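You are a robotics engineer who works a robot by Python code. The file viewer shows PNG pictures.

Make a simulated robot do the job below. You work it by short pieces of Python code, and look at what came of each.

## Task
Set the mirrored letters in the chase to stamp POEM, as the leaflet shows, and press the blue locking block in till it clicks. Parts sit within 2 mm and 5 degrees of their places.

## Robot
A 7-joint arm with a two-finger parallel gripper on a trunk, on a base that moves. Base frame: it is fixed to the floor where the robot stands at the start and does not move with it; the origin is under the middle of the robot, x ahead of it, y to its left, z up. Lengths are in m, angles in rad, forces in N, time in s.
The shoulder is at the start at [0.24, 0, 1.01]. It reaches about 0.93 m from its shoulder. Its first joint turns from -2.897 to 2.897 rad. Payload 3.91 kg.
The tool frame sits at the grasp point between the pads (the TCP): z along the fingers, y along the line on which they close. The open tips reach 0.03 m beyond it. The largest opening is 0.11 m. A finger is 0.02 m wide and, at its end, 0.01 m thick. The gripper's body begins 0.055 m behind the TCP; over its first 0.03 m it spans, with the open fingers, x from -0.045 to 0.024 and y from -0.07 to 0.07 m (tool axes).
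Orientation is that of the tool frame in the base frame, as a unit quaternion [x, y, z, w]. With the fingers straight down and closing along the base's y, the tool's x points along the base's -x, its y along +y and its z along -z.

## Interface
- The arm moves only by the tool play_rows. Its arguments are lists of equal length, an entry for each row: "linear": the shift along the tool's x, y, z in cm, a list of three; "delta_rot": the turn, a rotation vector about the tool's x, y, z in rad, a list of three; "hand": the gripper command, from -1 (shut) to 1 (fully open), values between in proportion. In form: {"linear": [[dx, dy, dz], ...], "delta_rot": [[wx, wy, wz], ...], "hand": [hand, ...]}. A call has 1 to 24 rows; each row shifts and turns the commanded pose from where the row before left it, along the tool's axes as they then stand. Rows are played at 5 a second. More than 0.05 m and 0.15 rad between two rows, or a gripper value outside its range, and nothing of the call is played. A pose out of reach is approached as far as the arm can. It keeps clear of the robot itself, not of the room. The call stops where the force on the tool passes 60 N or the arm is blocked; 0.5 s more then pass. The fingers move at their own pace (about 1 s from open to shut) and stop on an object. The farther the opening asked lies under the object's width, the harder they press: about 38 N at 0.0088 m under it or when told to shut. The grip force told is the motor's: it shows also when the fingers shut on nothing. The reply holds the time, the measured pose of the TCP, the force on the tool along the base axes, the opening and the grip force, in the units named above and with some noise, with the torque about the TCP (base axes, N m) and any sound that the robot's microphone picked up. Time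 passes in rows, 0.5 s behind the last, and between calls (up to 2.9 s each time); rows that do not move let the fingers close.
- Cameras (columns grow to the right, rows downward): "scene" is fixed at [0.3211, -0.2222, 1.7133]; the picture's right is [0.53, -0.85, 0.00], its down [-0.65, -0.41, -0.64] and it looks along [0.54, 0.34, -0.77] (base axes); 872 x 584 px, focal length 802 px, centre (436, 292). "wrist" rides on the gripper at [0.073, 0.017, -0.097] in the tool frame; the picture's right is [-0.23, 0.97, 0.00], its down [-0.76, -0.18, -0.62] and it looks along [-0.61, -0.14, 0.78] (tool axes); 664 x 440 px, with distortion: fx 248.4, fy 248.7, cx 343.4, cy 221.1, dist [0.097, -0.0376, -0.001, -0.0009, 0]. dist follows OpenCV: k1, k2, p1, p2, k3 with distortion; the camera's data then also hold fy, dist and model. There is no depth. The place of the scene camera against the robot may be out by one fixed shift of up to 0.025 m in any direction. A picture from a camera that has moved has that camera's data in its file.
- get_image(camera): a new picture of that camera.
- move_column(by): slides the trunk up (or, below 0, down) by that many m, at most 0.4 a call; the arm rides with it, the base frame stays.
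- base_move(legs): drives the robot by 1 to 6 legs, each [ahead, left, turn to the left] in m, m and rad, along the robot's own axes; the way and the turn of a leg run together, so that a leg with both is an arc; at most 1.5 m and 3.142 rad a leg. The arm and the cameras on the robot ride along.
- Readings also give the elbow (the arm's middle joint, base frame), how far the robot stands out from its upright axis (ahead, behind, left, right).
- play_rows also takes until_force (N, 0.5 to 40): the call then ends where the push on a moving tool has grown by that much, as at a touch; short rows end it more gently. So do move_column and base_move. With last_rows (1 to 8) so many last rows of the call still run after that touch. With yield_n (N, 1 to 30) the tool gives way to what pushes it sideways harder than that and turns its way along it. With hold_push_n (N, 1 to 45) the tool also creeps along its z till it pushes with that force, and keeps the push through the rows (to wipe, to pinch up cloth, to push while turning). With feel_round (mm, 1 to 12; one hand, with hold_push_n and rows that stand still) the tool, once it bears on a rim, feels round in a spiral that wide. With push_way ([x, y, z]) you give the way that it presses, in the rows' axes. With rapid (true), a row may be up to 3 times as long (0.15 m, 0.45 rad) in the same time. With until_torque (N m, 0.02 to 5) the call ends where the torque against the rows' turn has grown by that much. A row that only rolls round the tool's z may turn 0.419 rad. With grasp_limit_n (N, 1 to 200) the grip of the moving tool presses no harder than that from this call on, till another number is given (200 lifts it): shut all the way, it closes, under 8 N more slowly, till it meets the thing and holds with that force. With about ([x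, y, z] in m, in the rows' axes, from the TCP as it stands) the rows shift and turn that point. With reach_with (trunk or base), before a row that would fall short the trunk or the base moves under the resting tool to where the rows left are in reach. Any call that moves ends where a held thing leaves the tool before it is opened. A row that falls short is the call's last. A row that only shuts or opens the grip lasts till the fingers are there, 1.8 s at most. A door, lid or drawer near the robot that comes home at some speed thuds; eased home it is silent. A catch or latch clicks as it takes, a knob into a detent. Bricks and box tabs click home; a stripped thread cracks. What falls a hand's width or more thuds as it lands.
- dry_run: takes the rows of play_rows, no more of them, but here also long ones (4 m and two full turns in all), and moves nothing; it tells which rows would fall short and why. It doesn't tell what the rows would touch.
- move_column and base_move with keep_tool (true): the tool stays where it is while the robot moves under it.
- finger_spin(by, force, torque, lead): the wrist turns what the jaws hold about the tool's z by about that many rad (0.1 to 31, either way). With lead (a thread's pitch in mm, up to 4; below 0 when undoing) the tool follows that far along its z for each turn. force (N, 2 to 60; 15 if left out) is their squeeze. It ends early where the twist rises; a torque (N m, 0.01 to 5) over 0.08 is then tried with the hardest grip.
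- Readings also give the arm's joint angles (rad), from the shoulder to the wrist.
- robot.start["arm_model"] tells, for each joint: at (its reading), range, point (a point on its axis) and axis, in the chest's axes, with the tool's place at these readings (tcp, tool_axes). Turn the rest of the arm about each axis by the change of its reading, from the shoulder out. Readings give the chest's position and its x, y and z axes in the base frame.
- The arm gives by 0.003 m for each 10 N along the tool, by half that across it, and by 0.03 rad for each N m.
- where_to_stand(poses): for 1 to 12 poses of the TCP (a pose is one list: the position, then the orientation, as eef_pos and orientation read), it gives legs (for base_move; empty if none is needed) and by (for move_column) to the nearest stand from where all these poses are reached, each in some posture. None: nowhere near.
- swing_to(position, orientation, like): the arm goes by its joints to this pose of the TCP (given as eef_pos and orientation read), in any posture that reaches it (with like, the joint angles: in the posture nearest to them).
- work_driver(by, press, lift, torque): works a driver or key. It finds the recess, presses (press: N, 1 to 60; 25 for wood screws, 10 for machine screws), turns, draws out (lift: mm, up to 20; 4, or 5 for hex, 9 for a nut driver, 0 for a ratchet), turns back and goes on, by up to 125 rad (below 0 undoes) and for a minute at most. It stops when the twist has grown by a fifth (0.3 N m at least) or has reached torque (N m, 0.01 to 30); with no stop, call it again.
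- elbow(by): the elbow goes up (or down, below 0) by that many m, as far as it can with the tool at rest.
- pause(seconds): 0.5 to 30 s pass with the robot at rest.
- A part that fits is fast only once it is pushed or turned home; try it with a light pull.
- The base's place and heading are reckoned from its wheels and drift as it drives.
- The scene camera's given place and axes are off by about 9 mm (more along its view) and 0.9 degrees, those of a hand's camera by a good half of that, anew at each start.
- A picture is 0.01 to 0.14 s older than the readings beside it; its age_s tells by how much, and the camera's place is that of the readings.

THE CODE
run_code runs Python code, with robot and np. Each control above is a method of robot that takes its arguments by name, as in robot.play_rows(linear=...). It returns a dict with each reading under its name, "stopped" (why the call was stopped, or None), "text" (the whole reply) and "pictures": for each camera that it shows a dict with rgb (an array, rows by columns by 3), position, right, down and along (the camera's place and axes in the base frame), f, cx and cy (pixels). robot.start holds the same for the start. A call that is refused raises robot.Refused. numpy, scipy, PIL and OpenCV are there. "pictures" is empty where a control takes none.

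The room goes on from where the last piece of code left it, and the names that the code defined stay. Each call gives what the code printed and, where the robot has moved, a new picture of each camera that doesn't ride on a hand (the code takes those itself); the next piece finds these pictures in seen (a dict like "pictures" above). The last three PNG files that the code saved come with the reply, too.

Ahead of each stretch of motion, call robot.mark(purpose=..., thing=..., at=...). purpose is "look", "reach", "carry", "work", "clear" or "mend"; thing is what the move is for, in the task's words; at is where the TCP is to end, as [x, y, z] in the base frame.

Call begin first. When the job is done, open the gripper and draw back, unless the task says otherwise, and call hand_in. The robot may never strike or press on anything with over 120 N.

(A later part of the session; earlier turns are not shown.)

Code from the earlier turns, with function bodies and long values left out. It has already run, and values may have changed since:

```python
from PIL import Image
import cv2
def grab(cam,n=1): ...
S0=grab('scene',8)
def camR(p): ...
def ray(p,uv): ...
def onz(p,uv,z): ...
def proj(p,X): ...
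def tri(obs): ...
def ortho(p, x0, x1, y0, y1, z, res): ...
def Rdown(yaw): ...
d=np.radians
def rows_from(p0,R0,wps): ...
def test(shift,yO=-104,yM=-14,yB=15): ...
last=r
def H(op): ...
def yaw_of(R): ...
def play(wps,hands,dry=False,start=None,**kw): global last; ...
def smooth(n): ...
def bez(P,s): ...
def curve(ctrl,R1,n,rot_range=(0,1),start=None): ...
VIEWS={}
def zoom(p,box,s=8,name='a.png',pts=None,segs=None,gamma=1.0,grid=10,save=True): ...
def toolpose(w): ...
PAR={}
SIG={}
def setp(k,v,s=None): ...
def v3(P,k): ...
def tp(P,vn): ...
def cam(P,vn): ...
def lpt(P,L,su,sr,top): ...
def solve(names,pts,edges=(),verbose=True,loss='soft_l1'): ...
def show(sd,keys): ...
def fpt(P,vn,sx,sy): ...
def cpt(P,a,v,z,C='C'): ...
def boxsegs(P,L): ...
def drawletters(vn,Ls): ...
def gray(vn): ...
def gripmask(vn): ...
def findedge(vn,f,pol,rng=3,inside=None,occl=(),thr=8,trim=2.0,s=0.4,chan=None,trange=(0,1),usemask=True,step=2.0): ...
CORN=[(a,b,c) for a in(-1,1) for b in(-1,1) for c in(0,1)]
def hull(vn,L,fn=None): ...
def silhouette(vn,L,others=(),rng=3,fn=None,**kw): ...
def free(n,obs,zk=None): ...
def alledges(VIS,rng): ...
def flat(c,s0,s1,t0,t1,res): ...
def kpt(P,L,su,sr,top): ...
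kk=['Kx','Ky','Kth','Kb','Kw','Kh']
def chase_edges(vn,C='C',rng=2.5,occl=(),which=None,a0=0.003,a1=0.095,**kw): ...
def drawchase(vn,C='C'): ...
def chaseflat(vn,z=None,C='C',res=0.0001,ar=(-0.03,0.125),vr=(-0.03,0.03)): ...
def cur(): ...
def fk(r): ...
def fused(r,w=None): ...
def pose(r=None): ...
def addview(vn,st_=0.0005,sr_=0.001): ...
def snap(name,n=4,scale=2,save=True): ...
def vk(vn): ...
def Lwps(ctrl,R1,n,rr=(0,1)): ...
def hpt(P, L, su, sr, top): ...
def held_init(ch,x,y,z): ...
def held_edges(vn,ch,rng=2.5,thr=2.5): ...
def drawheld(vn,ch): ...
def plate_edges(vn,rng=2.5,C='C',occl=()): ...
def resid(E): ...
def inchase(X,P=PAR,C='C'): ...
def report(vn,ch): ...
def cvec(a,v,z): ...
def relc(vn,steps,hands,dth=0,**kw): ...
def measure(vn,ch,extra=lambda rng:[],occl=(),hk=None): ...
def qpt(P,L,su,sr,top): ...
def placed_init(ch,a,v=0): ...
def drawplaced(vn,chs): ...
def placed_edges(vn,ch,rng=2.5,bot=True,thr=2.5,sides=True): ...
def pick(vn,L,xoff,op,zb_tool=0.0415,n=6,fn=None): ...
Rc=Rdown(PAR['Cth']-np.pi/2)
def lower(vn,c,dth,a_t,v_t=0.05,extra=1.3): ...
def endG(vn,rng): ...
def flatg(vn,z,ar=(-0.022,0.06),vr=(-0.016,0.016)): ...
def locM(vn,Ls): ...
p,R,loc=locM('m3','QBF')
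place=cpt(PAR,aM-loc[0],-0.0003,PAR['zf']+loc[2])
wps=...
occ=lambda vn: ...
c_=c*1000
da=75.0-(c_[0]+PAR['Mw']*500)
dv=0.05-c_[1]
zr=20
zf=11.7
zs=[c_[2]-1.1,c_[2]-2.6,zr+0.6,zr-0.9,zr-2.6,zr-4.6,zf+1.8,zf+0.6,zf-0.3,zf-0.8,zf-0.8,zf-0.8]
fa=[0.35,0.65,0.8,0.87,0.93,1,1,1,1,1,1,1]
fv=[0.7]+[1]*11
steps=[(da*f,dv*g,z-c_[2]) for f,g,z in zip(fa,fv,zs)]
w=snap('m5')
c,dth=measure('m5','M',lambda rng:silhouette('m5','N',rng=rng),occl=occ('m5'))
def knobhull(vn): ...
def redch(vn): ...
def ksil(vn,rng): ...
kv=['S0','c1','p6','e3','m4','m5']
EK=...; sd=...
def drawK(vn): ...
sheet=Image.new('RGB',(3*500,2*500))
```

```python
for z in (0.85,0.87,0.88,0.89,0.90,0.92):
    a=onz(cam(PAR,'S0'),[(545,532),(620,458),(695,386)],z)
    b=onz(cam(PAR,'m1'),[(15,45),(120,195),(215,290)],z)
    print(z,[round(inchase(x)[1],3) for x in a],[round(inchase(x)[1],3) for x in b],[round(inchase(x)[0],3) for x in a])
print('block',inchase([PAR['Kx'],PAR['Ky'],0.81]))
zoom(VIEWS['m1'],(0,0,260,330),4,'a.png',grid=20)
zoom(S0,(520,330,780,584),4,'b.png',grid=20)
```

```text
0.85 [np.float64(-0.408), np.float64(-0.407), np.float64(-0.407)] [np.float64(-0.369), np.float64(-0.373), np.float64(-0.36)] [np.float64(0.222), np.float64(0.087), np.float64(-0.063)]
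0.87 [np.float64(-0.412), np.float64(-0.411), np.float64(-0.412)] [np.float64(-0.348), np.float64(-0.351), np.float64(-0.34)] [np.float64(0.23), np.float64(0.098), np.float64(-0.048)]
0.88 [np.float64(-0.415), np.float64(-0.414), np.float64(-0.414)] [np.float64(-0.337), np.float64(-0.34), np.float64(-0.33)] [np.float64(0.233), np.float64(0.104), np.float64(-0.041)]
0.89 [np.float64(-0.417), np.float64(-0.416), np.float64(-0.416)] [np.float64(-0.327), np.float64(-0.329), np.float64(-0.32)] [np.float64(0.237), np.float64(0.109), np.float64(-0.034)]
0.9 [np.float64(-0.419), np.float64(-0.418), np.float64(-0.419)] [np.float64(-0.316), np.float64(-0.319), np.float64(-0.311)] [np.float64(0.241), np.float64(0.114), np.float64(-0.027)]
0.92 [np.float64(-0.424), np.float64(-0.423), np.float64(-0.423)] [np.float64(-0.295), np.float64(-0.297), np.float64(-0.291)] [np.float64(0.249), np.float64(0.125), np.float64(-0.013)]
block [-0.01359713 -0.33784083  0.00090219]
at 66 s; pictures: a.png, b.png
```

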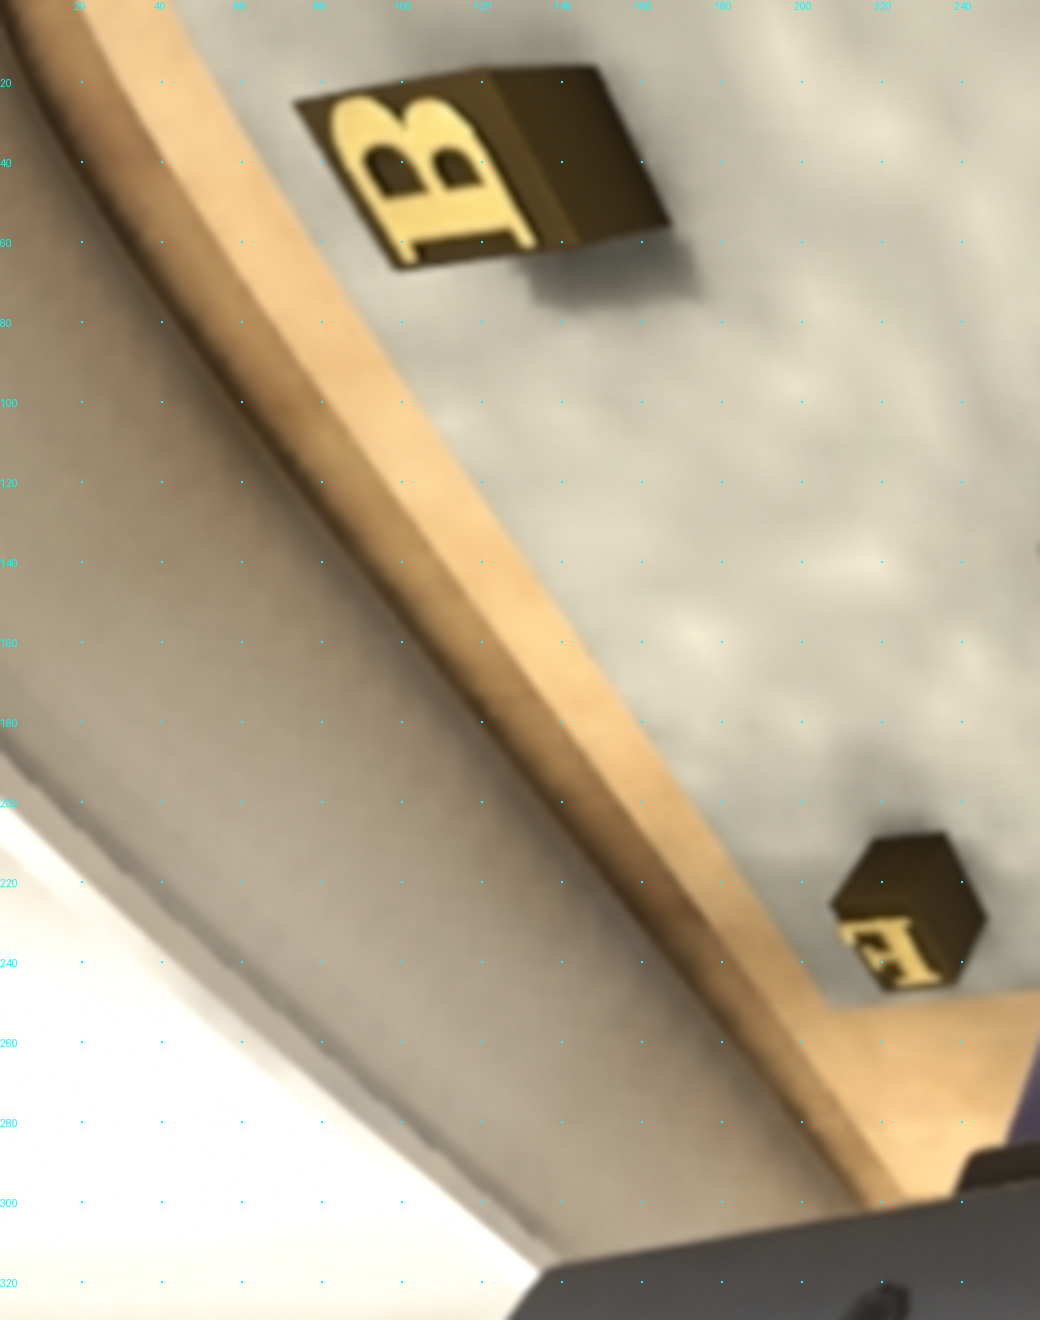

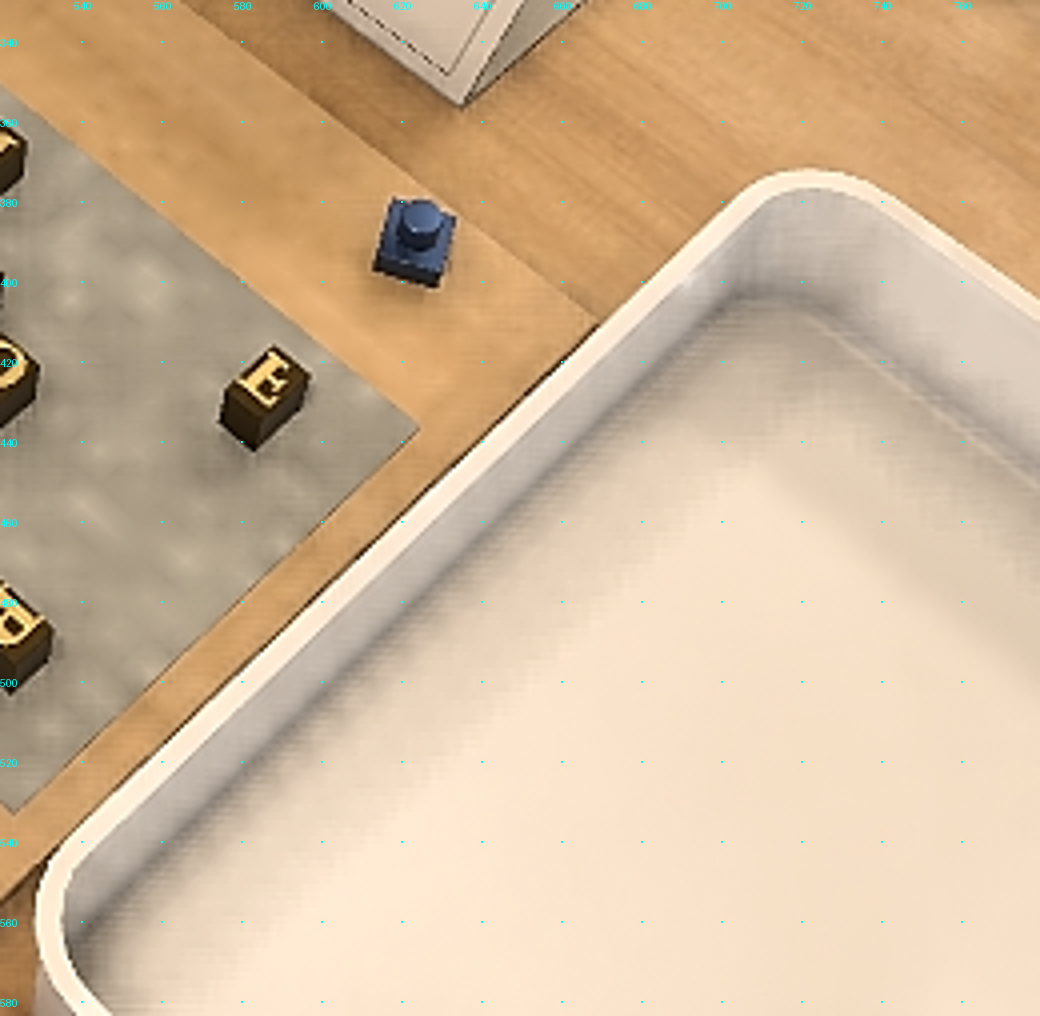

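```python
zz=np.arange(0.84,0.92,0.002)
err=[abs(inchase(onz(cam(PAR,'m1'),(60,243),z)[0])[1]-inchase(onz(cam(PAR,'S0'),(620,460),z)[0])[1]) for z in zz]
zrim=zz[np.argmin(err)];print('rim z',zrim);assert zrim<0.885
placed_init('M',0.0634)
p,R=tp(PAR,'m5')
robot.mark(purpose='clear',thing='letter M',at=[float(x) for x in p])
Rg=Rdown(PAR['Kth']-np.pi/2)
tgt=kpt(PAR,'K',0,0,0)-Rg.apply([0,0.00035,0.0415])
hov=tgt+[0,0,0.024]
wps=curve([p+[0,0,0.045],p+[0,0,0.06],hov+[0,0.06,0.05],hov+[0,0,0.03],hov],Rg,20,(0.15,0.9),start=(p,R))
lin,rot=rows_from(p,R,wps);print(np.linalg.norm(lin,axis=1).max(),np.linalg.norm(rot,axis=1).max())
print(np.array([np.r_[x[0]-p,x[0]-hov] for x in wps]).round(4)*1000)
hands=[H(0.031)]*8+[H(0.026)]*12
r=play(wps,hands,dry=True,start=(p,R))
if 'every row' in r['text']:
    play([(p,R)],[H(0.031)],start=(p,R))
    assert last['opening']>0.029
    robot.mark(purpose='reach',thing='blue locking block',at=[float(x) for x in tgt])
    play(wps,hands,start=(p,R))
    w=snap('k1');addview('k1',0.001,0.001)
    zoom(w,(280,120,400,230),11,'a.png',segs=drawK('k1'),gamma=0.7)
    S2=grab('scene',6);VIEWS['S2']=S2
    zoom(S2,(360,225,480,320),12,'b.png',grid=0)
```

```text
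rim z 0.864
4.6970540357352935 0.11232746006654065
[[  -0.    -0.     1.5   11.4  345.7   -9.9]
 [  -0.    -0.     5.7   11.4  345.6   -5.7]
 [  -0.    -0.5   12.    11.4  345.2    0.6]
 [  -0.1   -2.5   19.6   11.3  343.2    8.2]
 [  -0.3   -7.9   27.7   11.1  337.7   16.3]
 [  -0.8  -19.6   35.4   10.6  326.1   24. ]
 [  -1.5  -39.8   42.2    9.8  305.9   30.8]
 [  -2.7  -69.8   47.4    8.7  275.8   36. ]
 [  -4.1 -108.9   50.6    7.3  236.8   39.2]
 [  -5.7 -154.1   51.8    5.7  191.6   40.4]
 [  -7.3 -201.    50.8    4.1  144.6   39.4]
 [  -8.7 -244.9   47.9    2.7  100.8   36.5]
 [  -9.8 -281.8   43.4    1.5   63.9   32. ]
 [ -10.6 -309.5   37.7    0.8   36.2   26.3]
 [ -11.1 -327.8   31.5    0.3   17.8   20.1]
 [ -11.3 -338.4   25.3    0.1    7.3   13.9]
 [ -11.4 -343.4   19.7    0.     2.3    8.3]
 [ -11.4 -345.2   15.3    0.     0.4    3.9]
 [ -11.4 -345.6   12.4    0.     0.     1. ]
 [ -11.4 -345.7   11.4    0.     0.     0. ]]
dry: every row is in reach
t 67.1 pos [0.97456695 0.23970135 0.86195691] err mm [-0.2  0.7 -1.2] rot err deg [-0.01  0.01  0.04] yaw -14.59 F [0.1, -0.8, -0.5] T [0.01, -0.04, 0.06] open 0.0313 grip 0.0 stopped None
   ['mean force: [-0.22, -0.4, 0.88]', 'joint angles: [0.464, 1.696, -1.553, 1.508, -1.443, 1.599, -1.84]', "joints allow a turn about the tool's z of: [4.887, -1.047]"]
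t 71.4 pos [ 0.96426768 -0.10673267  0.87426411] err mm [ 0.8 -0.1 -0.3] rot err deg [0.08 0.05 0.22] yaw -77.53 F [-0.3, 1.1, 0.2] T [-0.04, 0.02, 0.01] open 0.0265 grip 0.0 stopped None
   ['joint angles: [1.1, 1.709, -1.538, 1.532, -1.433, 1.609, -1.351]', "joints allow a turn about the tool's z of: [4.538, -1.571]"]
at 71 s; pictures: scene, w.png, a.png, b.png
```

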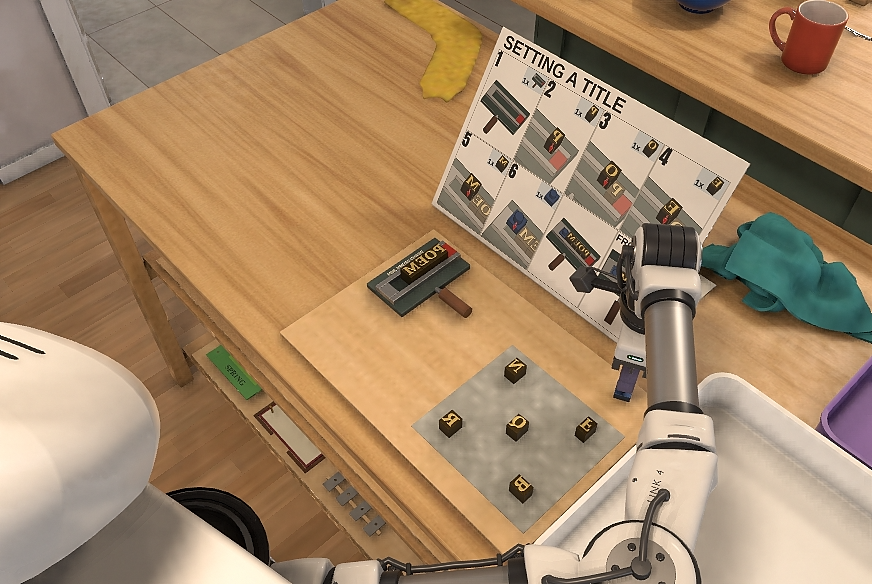

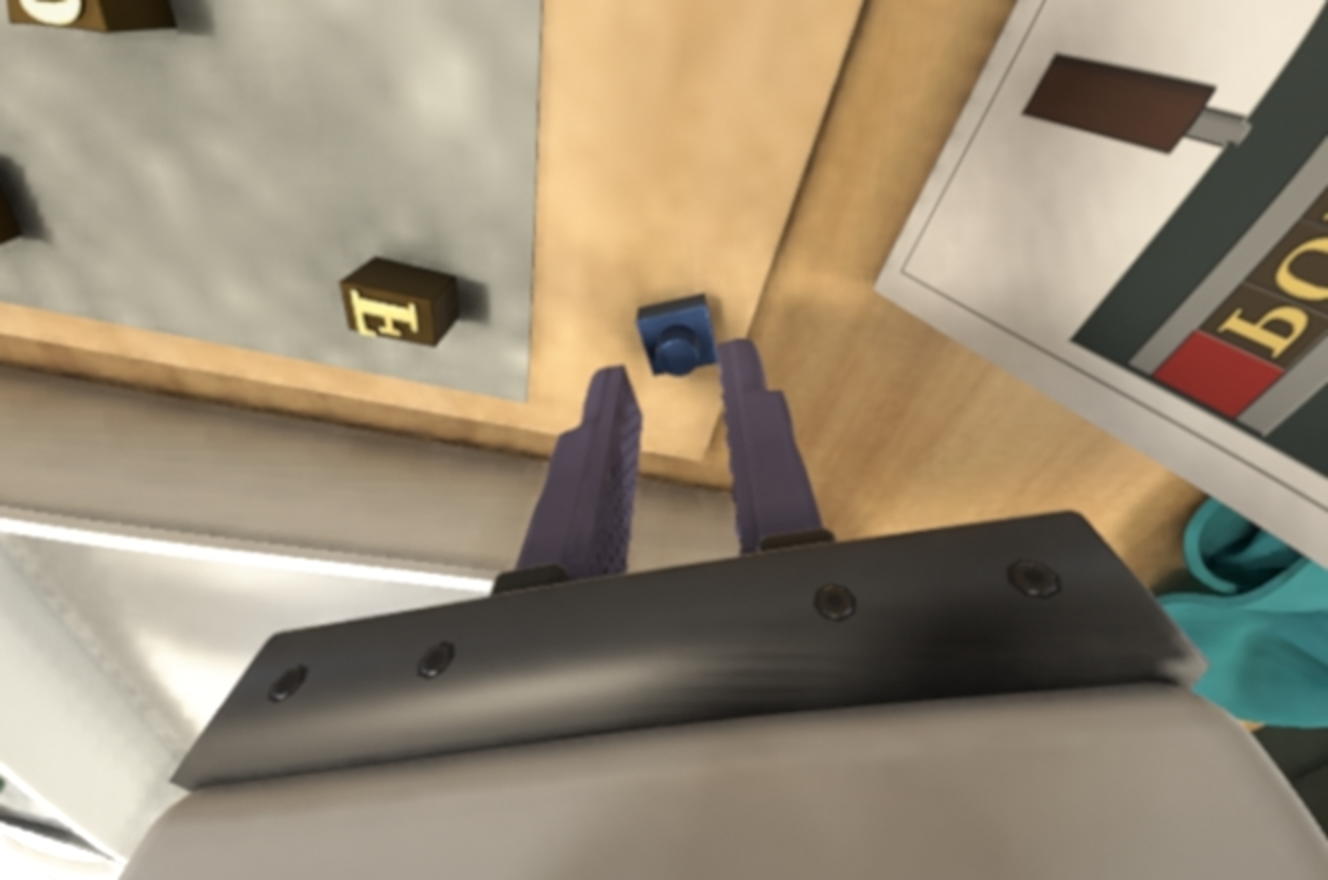

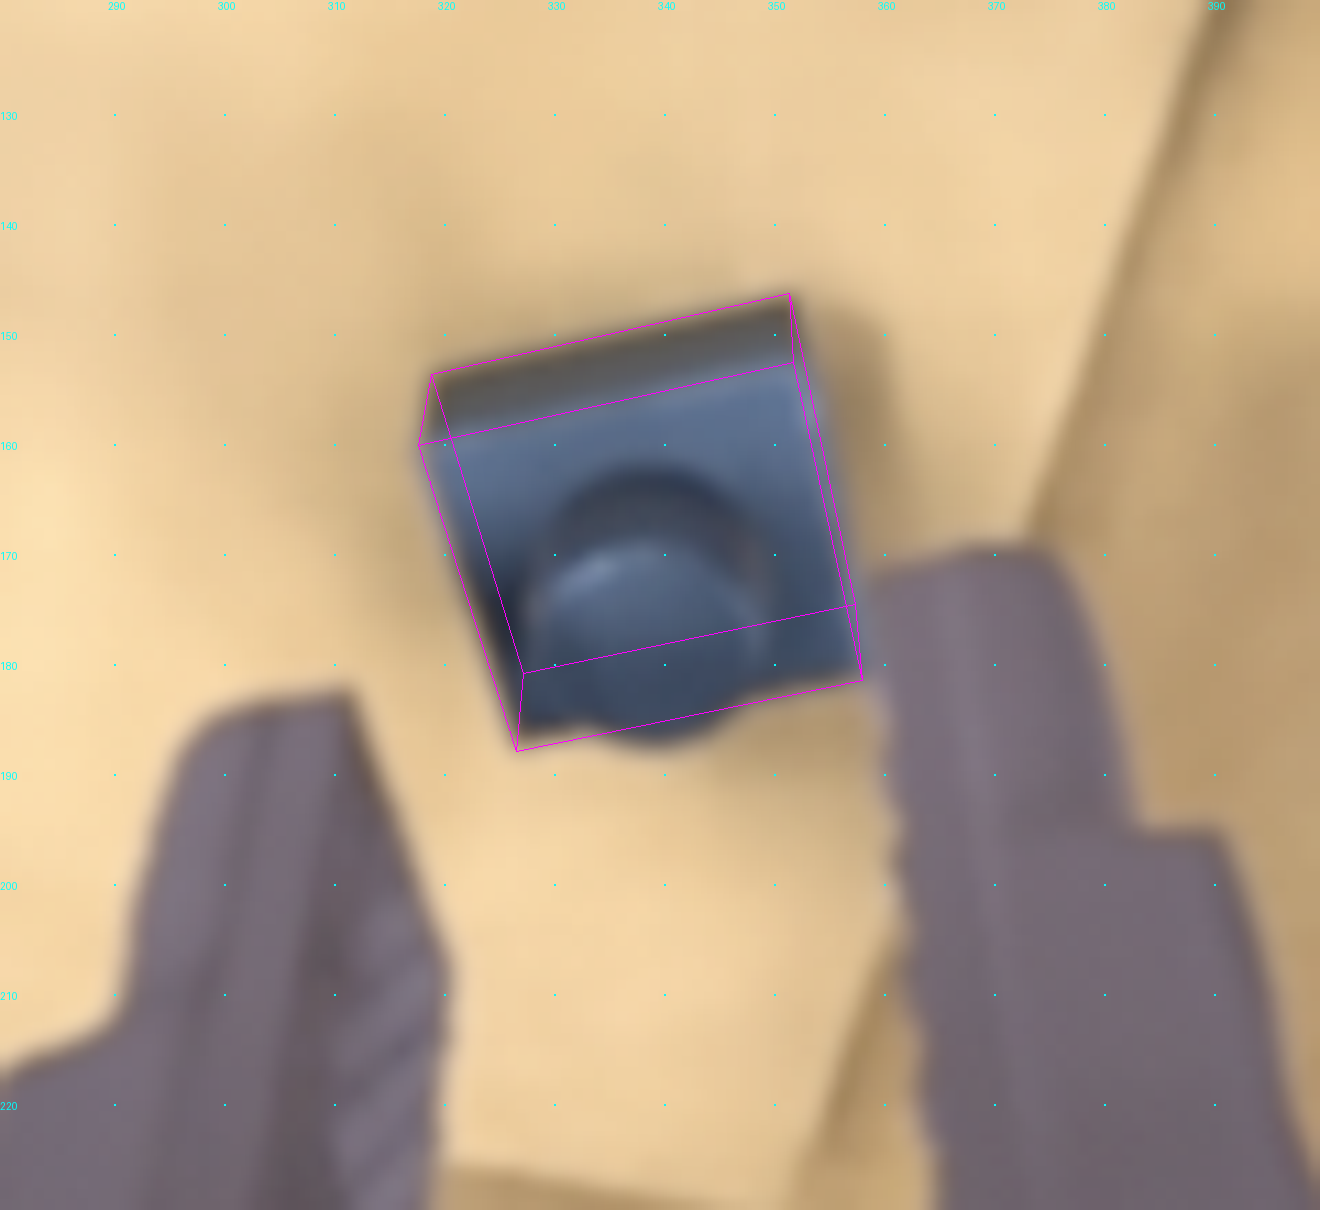

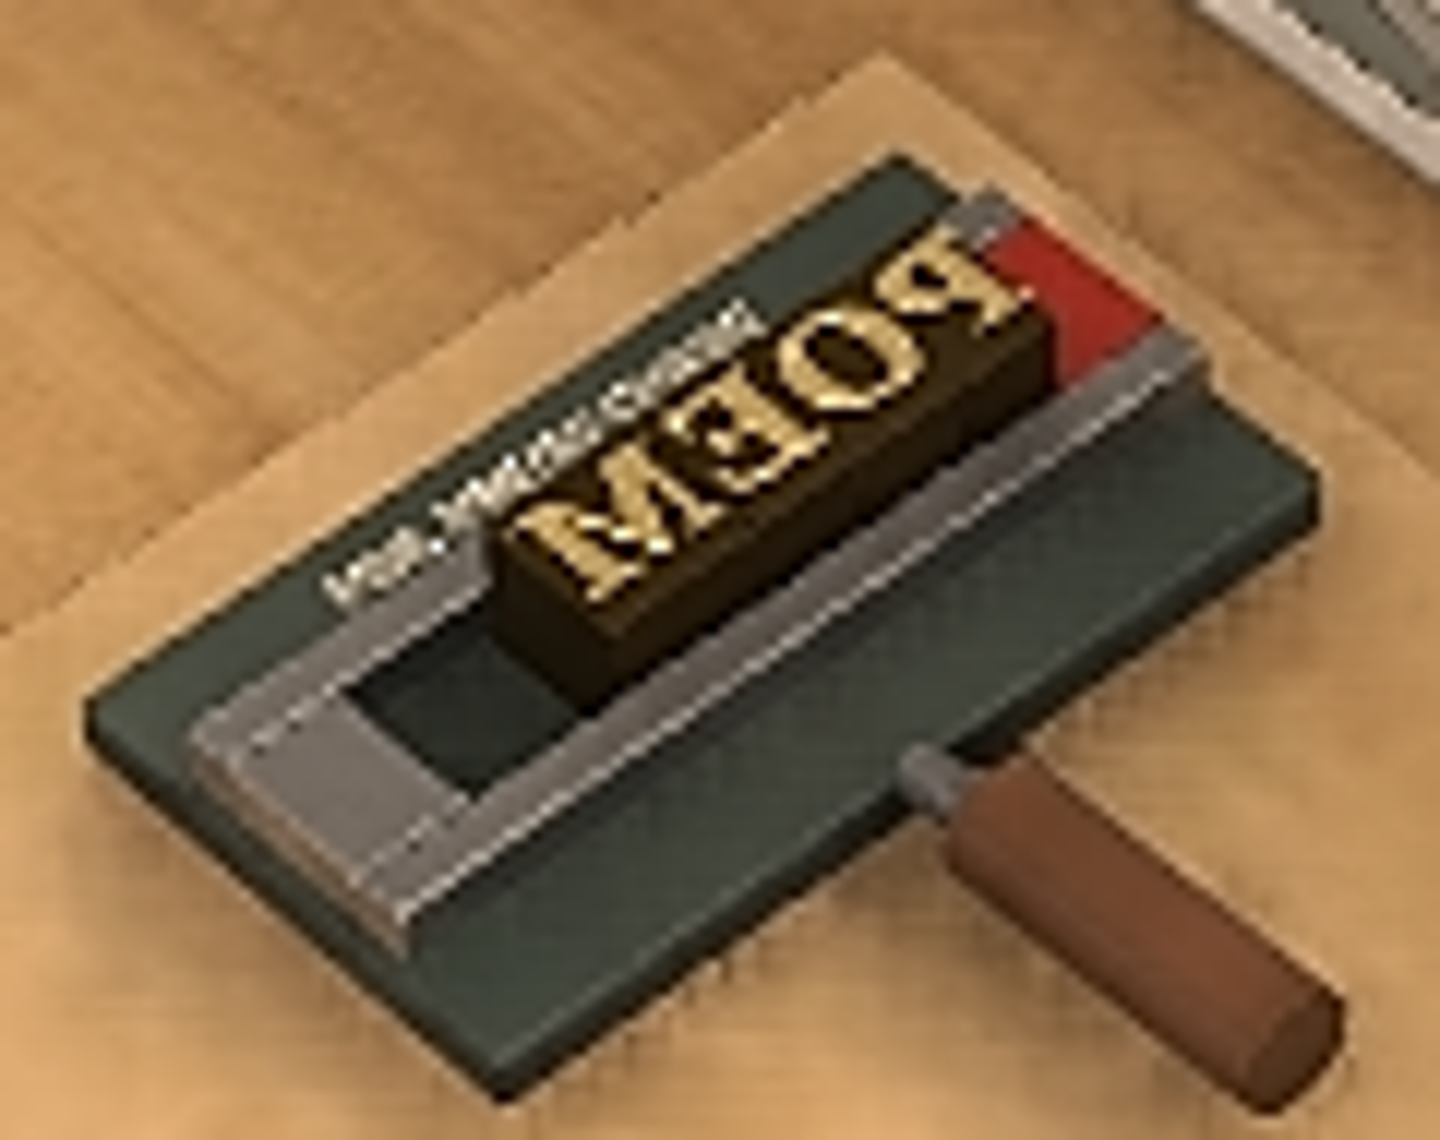

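```python
for rng in(2.5,2):
    EK1=ksil('k1',rng);Ef=silhouette('k1','F',rng=rng)
    sd,s=solve(vk('k1')+kk,[('k1',lambda P:np.array([P['sfrx'],P['sfry'],P['zb']+P['zs']]),(263,200),1.5)],EK+EK1+Ef)
show(sd,vk('k1')+kk);resid(EK1+Ef)
p,R=tp(PAR,'k1');print(R.inv().apply(kpt(PAR,'K',0,0,0)-p)*1000,np.degrees(PAR['Kth'])-90-yaw_of(R))
tgt,Rg,wps,s0=pick('k1','K',-0.002,0.026,zb_tool=0.0420,n=6,fn=kpt)
play(wps,[H(0.026)]*4+[H(0.021)]*2,start=s0,until_force=8)
w=snap('k2');addview('k2',0.001,0.001)
def kedges(vn,rng):
    E=[];ctr=kpt(PAR,'K',0,0,0.5)
    for tag,a,b in [('bot',(-1,-1,0),(1,-1,0))]:
        e=findedge(vn,lambda P,a=a,b=b:(kpt(P,'K',*a),kpt(P,'K',*b)),1,rng,ctr,chan=redch(vn),usemask=False,thr=4)
        if e: e['tag']=tag;E.append(e)
    return E
for rng in(3,2):
    E_=kedges('k2',rng)+silhouette('k2','F',rng=rng)
    sd,s=solve(vk('k2'),[],E_)
resid(E_);show(sd,vk('k2'))
p,R=tp(PAR,'k2');loc=R.inv().apply(kpt(PAR,'K',0,0,0)-p);print(loc*1000,np.degrees(PAR['Kth'])-90-yaw_of(R))
zoom(w,(280,140,400,240),11,'a.png',segs=drawK('k2'),gamma=0.7)
```

```text
rms 0.5802209684181008 352
rms 0.578613893859877 350
k1_tx -0.07±0.12; k1_ty 0.01±0.15; k1_tz -0.53±0.21; k1_rx -0.02±0.06°; k1_ry -0.04±0.07°; k1_rz -0.16±0.09°; Kx 963.73±0.05; Ky -106.29±0.13; Kth 12.01±0.34°; Kb 22.91±0.10; Kw 21.33±0.19; Kh 10.20±0.14
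k1 ('K', (1, 1, 1), (-1, 1, 1)) 9 0.20±0.07 | k1 ('K', (-1, 1, 1), (-1, -1, 1)) 19 0.07±0.11 | k1 ('K', (-1, -1, 1), (-1, -1, 0)) 2 -0.01±0.00 | k1 ('K', (-1, -1, 0), (1, -1, 0)) 22 -0.19±0.05 | k1 ('K', (1, -1, 0), (1, 1, 0)) 18 -0.19±0.87 | k1 ('K', (1, 1, 0), (1, 1, 1)) 2 0.69±0.13 | k1 ('F', (-1, -1, 0), (-1, -1, 1)) 7 -0.12±0.03 | k1 ('F', (-1, -1, 1), (1, -1, 1)) 17 -0.13±0.73 | k1 ('F', (1, -1, 1), (1, 1, 1)) 10 -0.18±0.05 | k1 ('F', (1, 1, 1), (1, 1, 0)) 8 0.07±0.04 | k1 ('F', (1, 1, 0), (-1, 1, 0)) 18 0.04±0.05 | k1 ('F', (-1, 1, 0), (-1, -1, 0)) 3 -0.21±0.11 | 
[ 0.45115238 -0.36760622 64.63275103] -0.3002321772192147
t 73.2 pos [ 0.96403971 -0.10309603  0.85029361] err mm [ 1.1  1.3 -0.8] rot err deg [ 0.05 -0.04 -0.1 ] yaw -78.09 F [-1.2, 0.4, 0.4] T [0.0, 0.0, -0.02] open 0.0215 grip 0.0 stopped None
   ['joint angles: [1.1, 1.681, -1.567, 1.55, -1.461, 1.576, -1.326]', "joints allow a turn about the tool's z of: [4.538, -1.571]"]
rms 0.5813115825333891 94
rms 0.525883210719572 97
k2 bot 16 -0.30±0.04 | k2 ('F', (-1, -1, 0), (-1, -1, 1)) 10 -0.09±0.05 | k2 ('F', (-1, -1, 1), (1, -1, 1)) 20 -0.05±0.72 | k2 ('F', (1, -1, 1), (1, 1, 1)) 10 -0.17±0.05 | k2 ('F', (1, 1, 1), (1, 1, 0)) 12 0.09±0.04 | k2 ('F', (1, 1, 0), (-1, 1, 0)) 21 0.00±0.07 | k2 ('F', (-1, 1, 0), (-1, -1, 0)) 2 -0.44±0.10 | 
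k2_tx -0.81±0.27; k2_ty -0.12±0.22; k2_tz -0.81±0.34; k2_rx -0.01±0.06°; k2_ry -0.03±0.06°; k2_rz -0.07±0.07°
[-3.12075298 -0.19185654 40.38483438] 0.17612542957962773
at 73 s; pictures: scene, w.png, a.png
```

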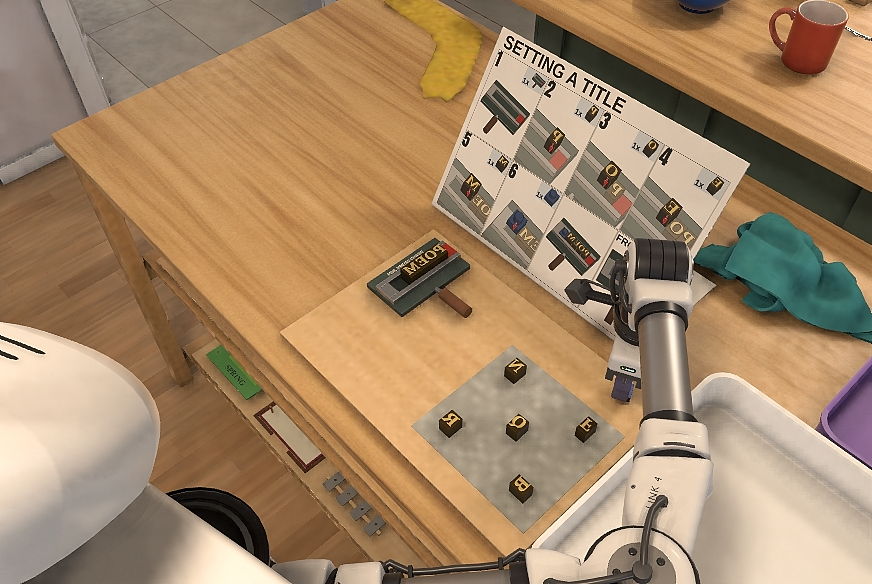

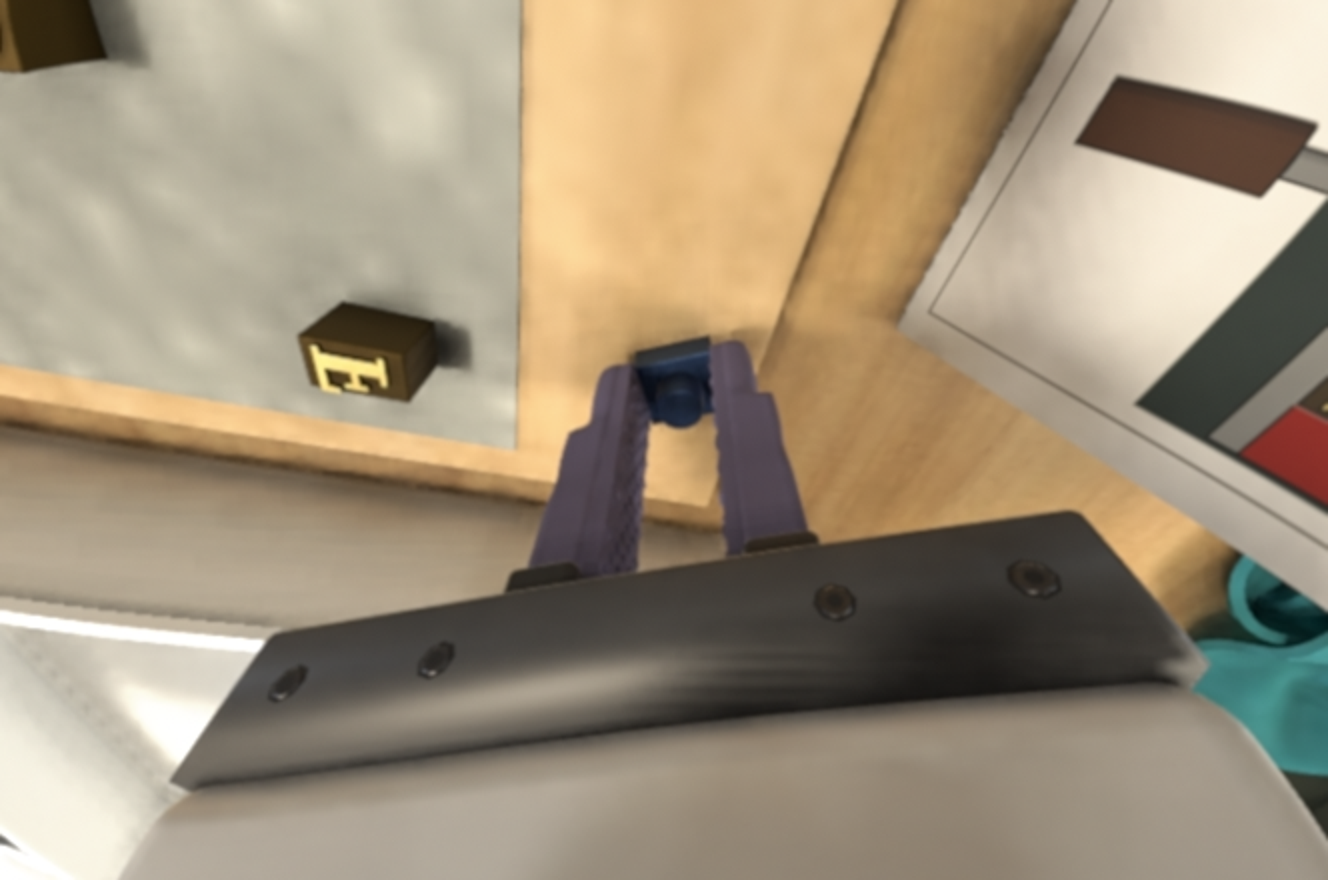

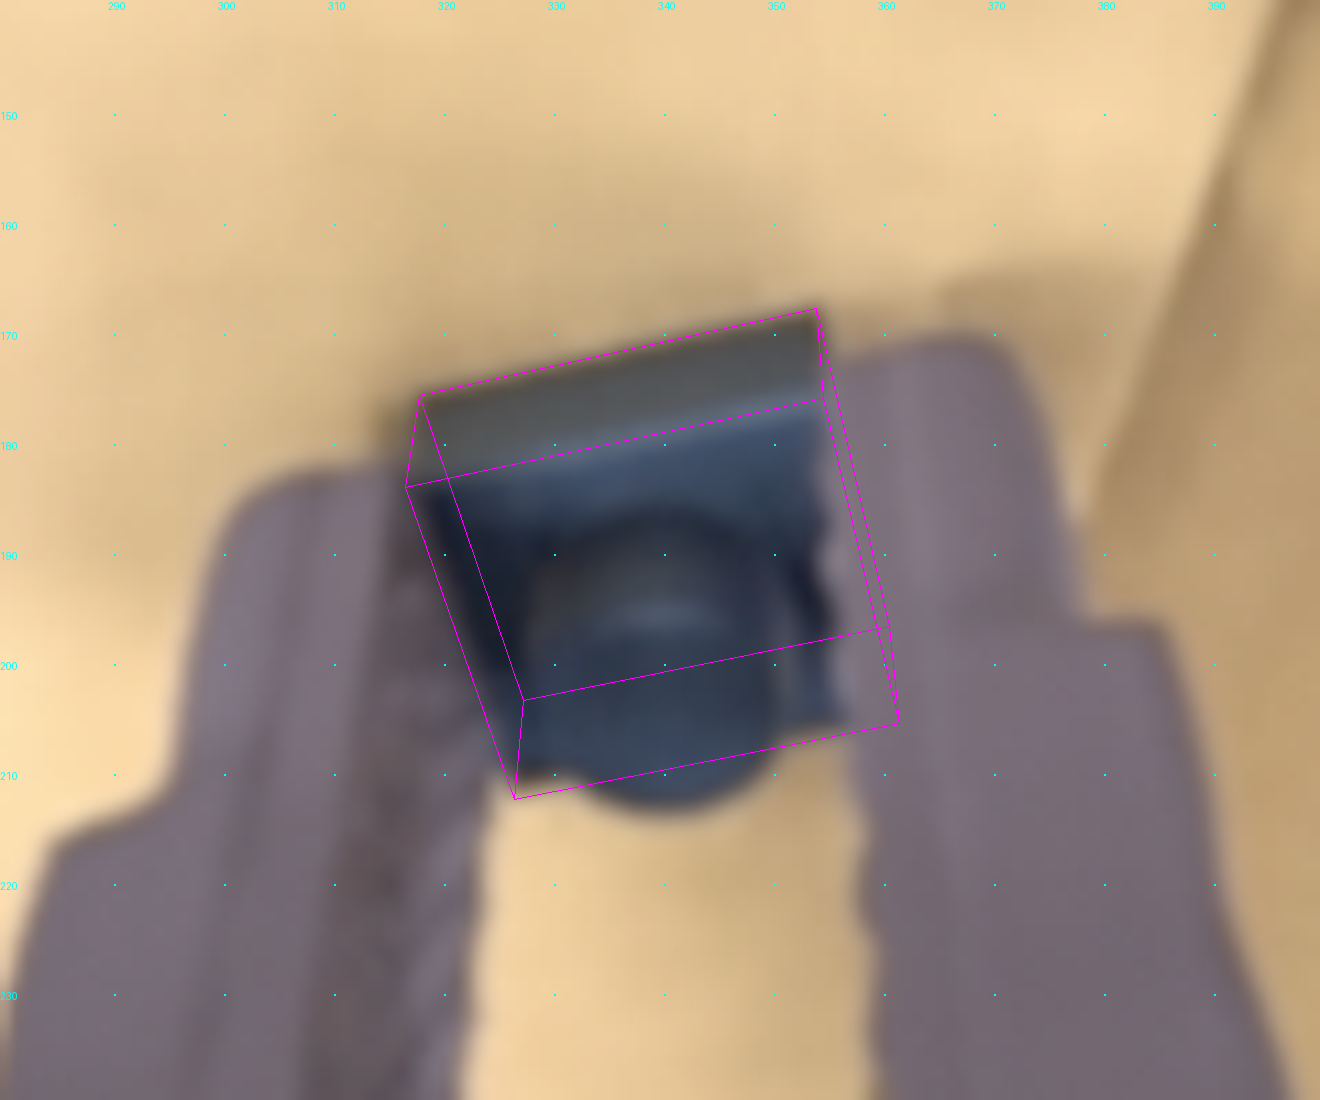

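```python
q=p+R.apply([-0.0004,-0.0005,-0.0007])
play([(q,R)]*2,[H(0.017),-1],start=(p,R),grasp_limit_n=38)
assert 0.009<last['opening']<0.016
w=snap('k3',save=False);addview('k3',0.001,0.001)
for rng in(3,2):
    E_=kedges('k3',rng)+silhouette('k3','F',rng=rng)
    sd,s=solve(vk('k3'),[],E_)
resid(E_)
p,R=tp(PAR,'k3');loc=R.inv().apply(kpt(PAR,'K',0,0,0)-p);print(loc*1000,np.degrees(PAR['Kth'])-90-yaw_of(R))
zoom(w,(280,140,400,240),11,'a.png',segs=drawK('k3'),gamma=0.7)
hk=held_init('K',loc[0],0.00035,loc[2]);SIG['HKz']=0.0001;SIG['HK_rz']=d(3);SIG['HKy']=0.0003
aK=0.0866
place=cpt(PAR,aK-loc[0],-0.0003,PAR['zf']+loc[2])
hov=place+cvec(0.003,0,PAR['zr']-PAR['zf']+0.005)
wps=curve([p+[0,0,0.05],p+[-0.01,0.03,0.065],hov+cvec(0.012,-0.06,0.04),hov+cvec(0.006,0,0.025),hov],Rc,21,(0.1,0.88),start=(p,R))
print(np.array([np.r_[x[0]-p,inchase(x[0])] for x in wps]).round(3))
lin,rot=rows_from(p,R,wps);print(np.linalg.norm(lin,axis=1).max(),np.linalg.norm(rot,axis=1).max())
r=play(wps,[-1]*len(wps),dry=True,start=(p,R))
```

```text
t 74.6 pos [ 0.96319293 -0.10274959  0.85105469] err mm [0.4 1.  0.9] rot err deg [0.06 0.08 0.11] yaw -78.06 F [0.1, 0.2, -0.8] T [-0.02, -0.01, 0.04] open 0.0124 grip 38.2 stopped None
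   ['joint angles: [1.101, 1.681, -1.566, 1.553, -1.459, 1.578, -1.326]', "joints allow a turn about the tool's z of: [4.538, -1.571]"]
rms 0.5305152264702595 92
rms 0.48833861053888766 94
k3 bot 16 -0.33±0.04 | k3 ('F', (-1, -1, 0), (-1, -1, 1)) 9 -0.19±0.10 | k3 ('F', (-1, -1, 1), (1, -1, 1)) 20 -0.17±0.60 | k3 ('F', (1, -1, 1), (1, 1, 1)) 10 -0.10±0.05 | k3 ('F', (1, 1, 1), (1, 1, 0)) 12 0.06±0.04 | k3 ('F', (1, 1, 0), (-1, 1, 0)) 21 -0.10±0.06 | 
[-2.90175326  0.37192192 41.33627141] 0.15934307752567634
[[-0.     0.     0.002 -0.012 -0.335  0.043]
 [-0.     0.     0.006 -0.012 -0.335  0.047]
 [-0.     0.001  0.012 -0.011 -0.334  0.054]
 [-0.001  0.004  0.02  -0.01  -0.332  0.061]
 [-0.002  0.01   0.028 -0.007 -0.326  0.07 ]
 [-0.004  0.022  0.037 -0.002 -0.315  0.078]
 [-0.007  0.041  0.044  0.005 -0.297  0.085]
 [-0.011  0.069  0.05   0.016 -0.271  0.091]
 [-0.015  0.104  0.054  0.029 -0.238  0.095]
 [-0.019  0.146  0.057  0.043 -0.199  0.098]
 [-0.023  0.19   0.057  0.057 -0.157  0.098]
 [-0.025  0.232  0.056  0.071 -0.116  0.097]
 [-0.026  0.27   0.053  0.081 -0.08   0.095]
 [-0.026  0.301  0.05   0.088 -0.05   0.091]
 [-0.025  0.323  0.045  0.093 -0.029  0.086]
 [-0.023  0.337  0.04   0.094 -0.014  0.082]
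 [-0.021  0.345  0.036  0.095 -0.006  0.077]
 [-0.019  0.349  0.031  0.094 -0.002  0.073]
 [-0.018  0.35   0.028  0.093 -0.001  0.069]
 [-0.018  0.35   0.026  0.093 -0.     0.067]
 [-0.017  0.35   0.025  0.093 -0.     0.066]]
4.422110311953233 0.10408921275685092
dry: every row is in reach
at 75 s; pictures: scene, a.png
```

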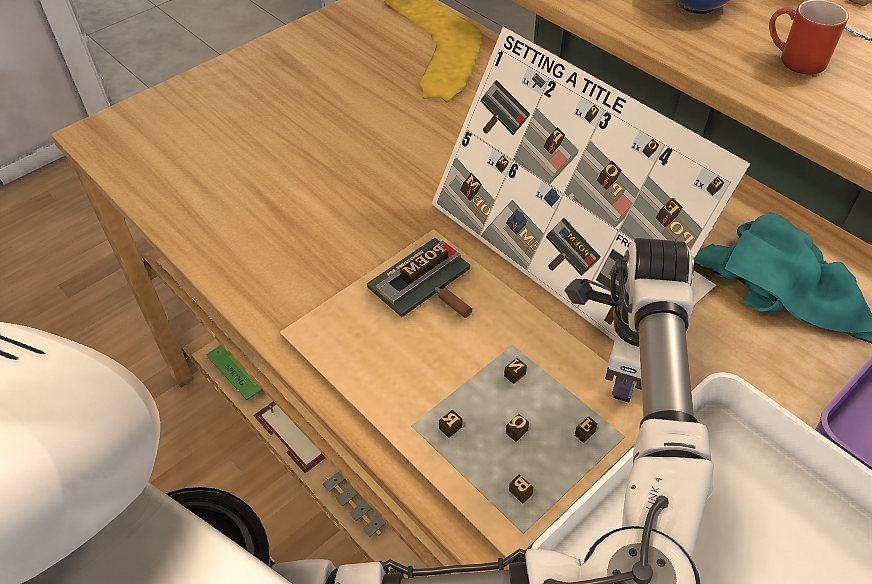

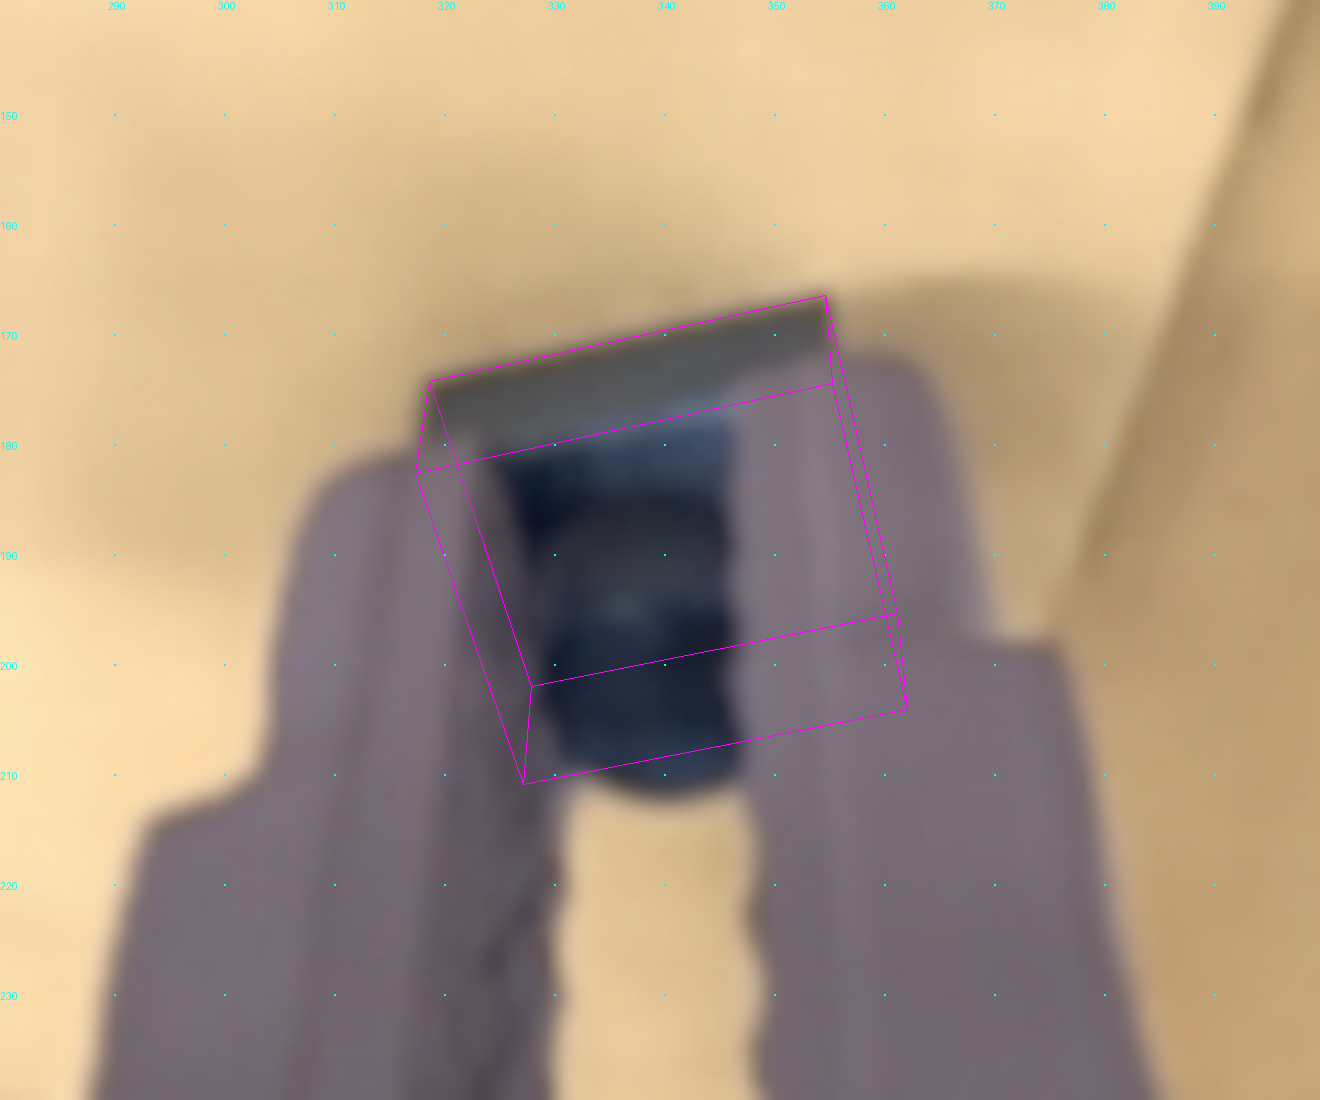

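```python
robot.mark(purpose='carry',thing='blue locking block',at=[float(x) for x in place])
play(wps,[-1]*len(wps),start=(p,R));w=snap('k4');addview('k4',0.001,0.001)
def held_edges_K(vn,rng):
    L='H%s:K'%vn;E=[];ctr=hpt(PAR,L,0,0,0.5);a_=VIEWS[vn]['rgb'].astype(float)
    e=findedge(vn,lambda P:(hpt(P,L,-1,-1,0),hpt(P,L,1,-1,0)),1,rng,ctr,usemask=False,thr=2,trim=2.5,step=1.5)
    if e: e['tag']='bot';E.append(e)
    return E
def measureK(vn):
    for rng in(3,2):
        HE=held_edges_K(vn,rng)
        hh=[cv2.convexHull(proj(cam(PAR,vn),[hpt(PAR,'H%s:K'%vn,*c) for c in CORN]).astype(np.float32))]+[hull(vn,'q'+ch,qpt) for ch in 'POEM']
        E=chase_edges(vn,rng=rng,occl=hh)+plate_edges(vn,rng,occl=hh)+silhouette(vn,'N',rng=rng)
        for sg in(-1,1):
            e=findedge(vn,lambda P,sg=sg:(cpt(P,0.1,sg*P['ro'],P['zr']),cpt(P,0.115,sg*P['ro'],P['zr'])),-1,rng,cpt(PAR,.1,0,PAR['zr']))
            if e: e['tag']='o2';E.append(e)
        sd,s=solve(vk(vn)+hk,[],E+HE)
    show(sd,vk(vn)+hk);resid(E+HE)
    zoom(VIEWS[vn],(250,80,430,290),7,'a.png',segs=drawchase(vn)+drawheld(vn,'K'),gamma=0.7,pts=np.vstack([e['uv'] for e in E+HE]))
    zoom(VIEWS[vn],(300,140,380,220),16,'b.png',gamma=0.7)
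    c,dth=report(vn,'K');print('left face',(c[0]+PAR['Kw']/2)*1000);return c,dth
c,dth=measureK('k4')
```

```text
t 79.1 pos [0.94440531 0.2461882  0.87531967] err mm [-1.  -0.6 -0.1] rot err deg [0.11 0.19 0.08] yaw -14.39 F [0.7, 0.4, 0.2] T [-0.01, -0.01, 0.02] open 0.0124 grip 38.1 stopped None
   ['joint angles: [0.497, 1.714, -1.527, 1.623, -1.422, 1.607, -1.758]', "joints allow a turn about the tool's z of: [4.887, -1.222]"]
rms 0.4375613787582152 222
rms 0.41352439220097853 220
k4_tx -1.13±0.22; k4_ty -0.10±0.09; k4_tz -0.01±0.21; k4_rx 0.02±0.05°; k4_ry 0.00±0.06°; k4_rz 0.01±0.05°; HKx -2.63±0.13; HKy 0.35±0.30; HKz 41.34±0.10; HK_rz -0.04±1.07°; HK_rp -0.00±0.30°
k4 out-1 38 -0.01±0.20 | k4 out1 20 0.19±0.14 | k4 side1 36 -0.13±0.32 | k4 side0b 16 -0.02±0.07 | k4 ('N', (1, -1, 0), (1, -1, 1)) 11 -0.03±0.07 | k4 ('N', (1, -1, 1), (1, 1, 1)) 7 -0.39±0.24 | k4 ('N', (1, 1, 1), (-1, 1, 1)) 10 0.30±0.71 | k4 ('N', (-1, 1, 1), (-1, 1, 0)) 12 -0.33±0.06 | k4 ('N', (-1, 1, 0), (-1, -1, 0)) 7 0.11±0.08 | k4 ('N', (-1, -1, 0), (1, -1, 0)) 13 0.05±0.14 | k4 o2 9 0.16±0.05 | k4 o2 9 0.02±0.03 | k4 bot 21 -0.01±0.06 | 
held bottom centre in chase (a,v,z) mm [91.89 -1.09 24.86] turn 0.13 gap side a 81.23
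left face 102.5564925783005
at 79 s; pictures: scene, w.png, a.png, b.png
```

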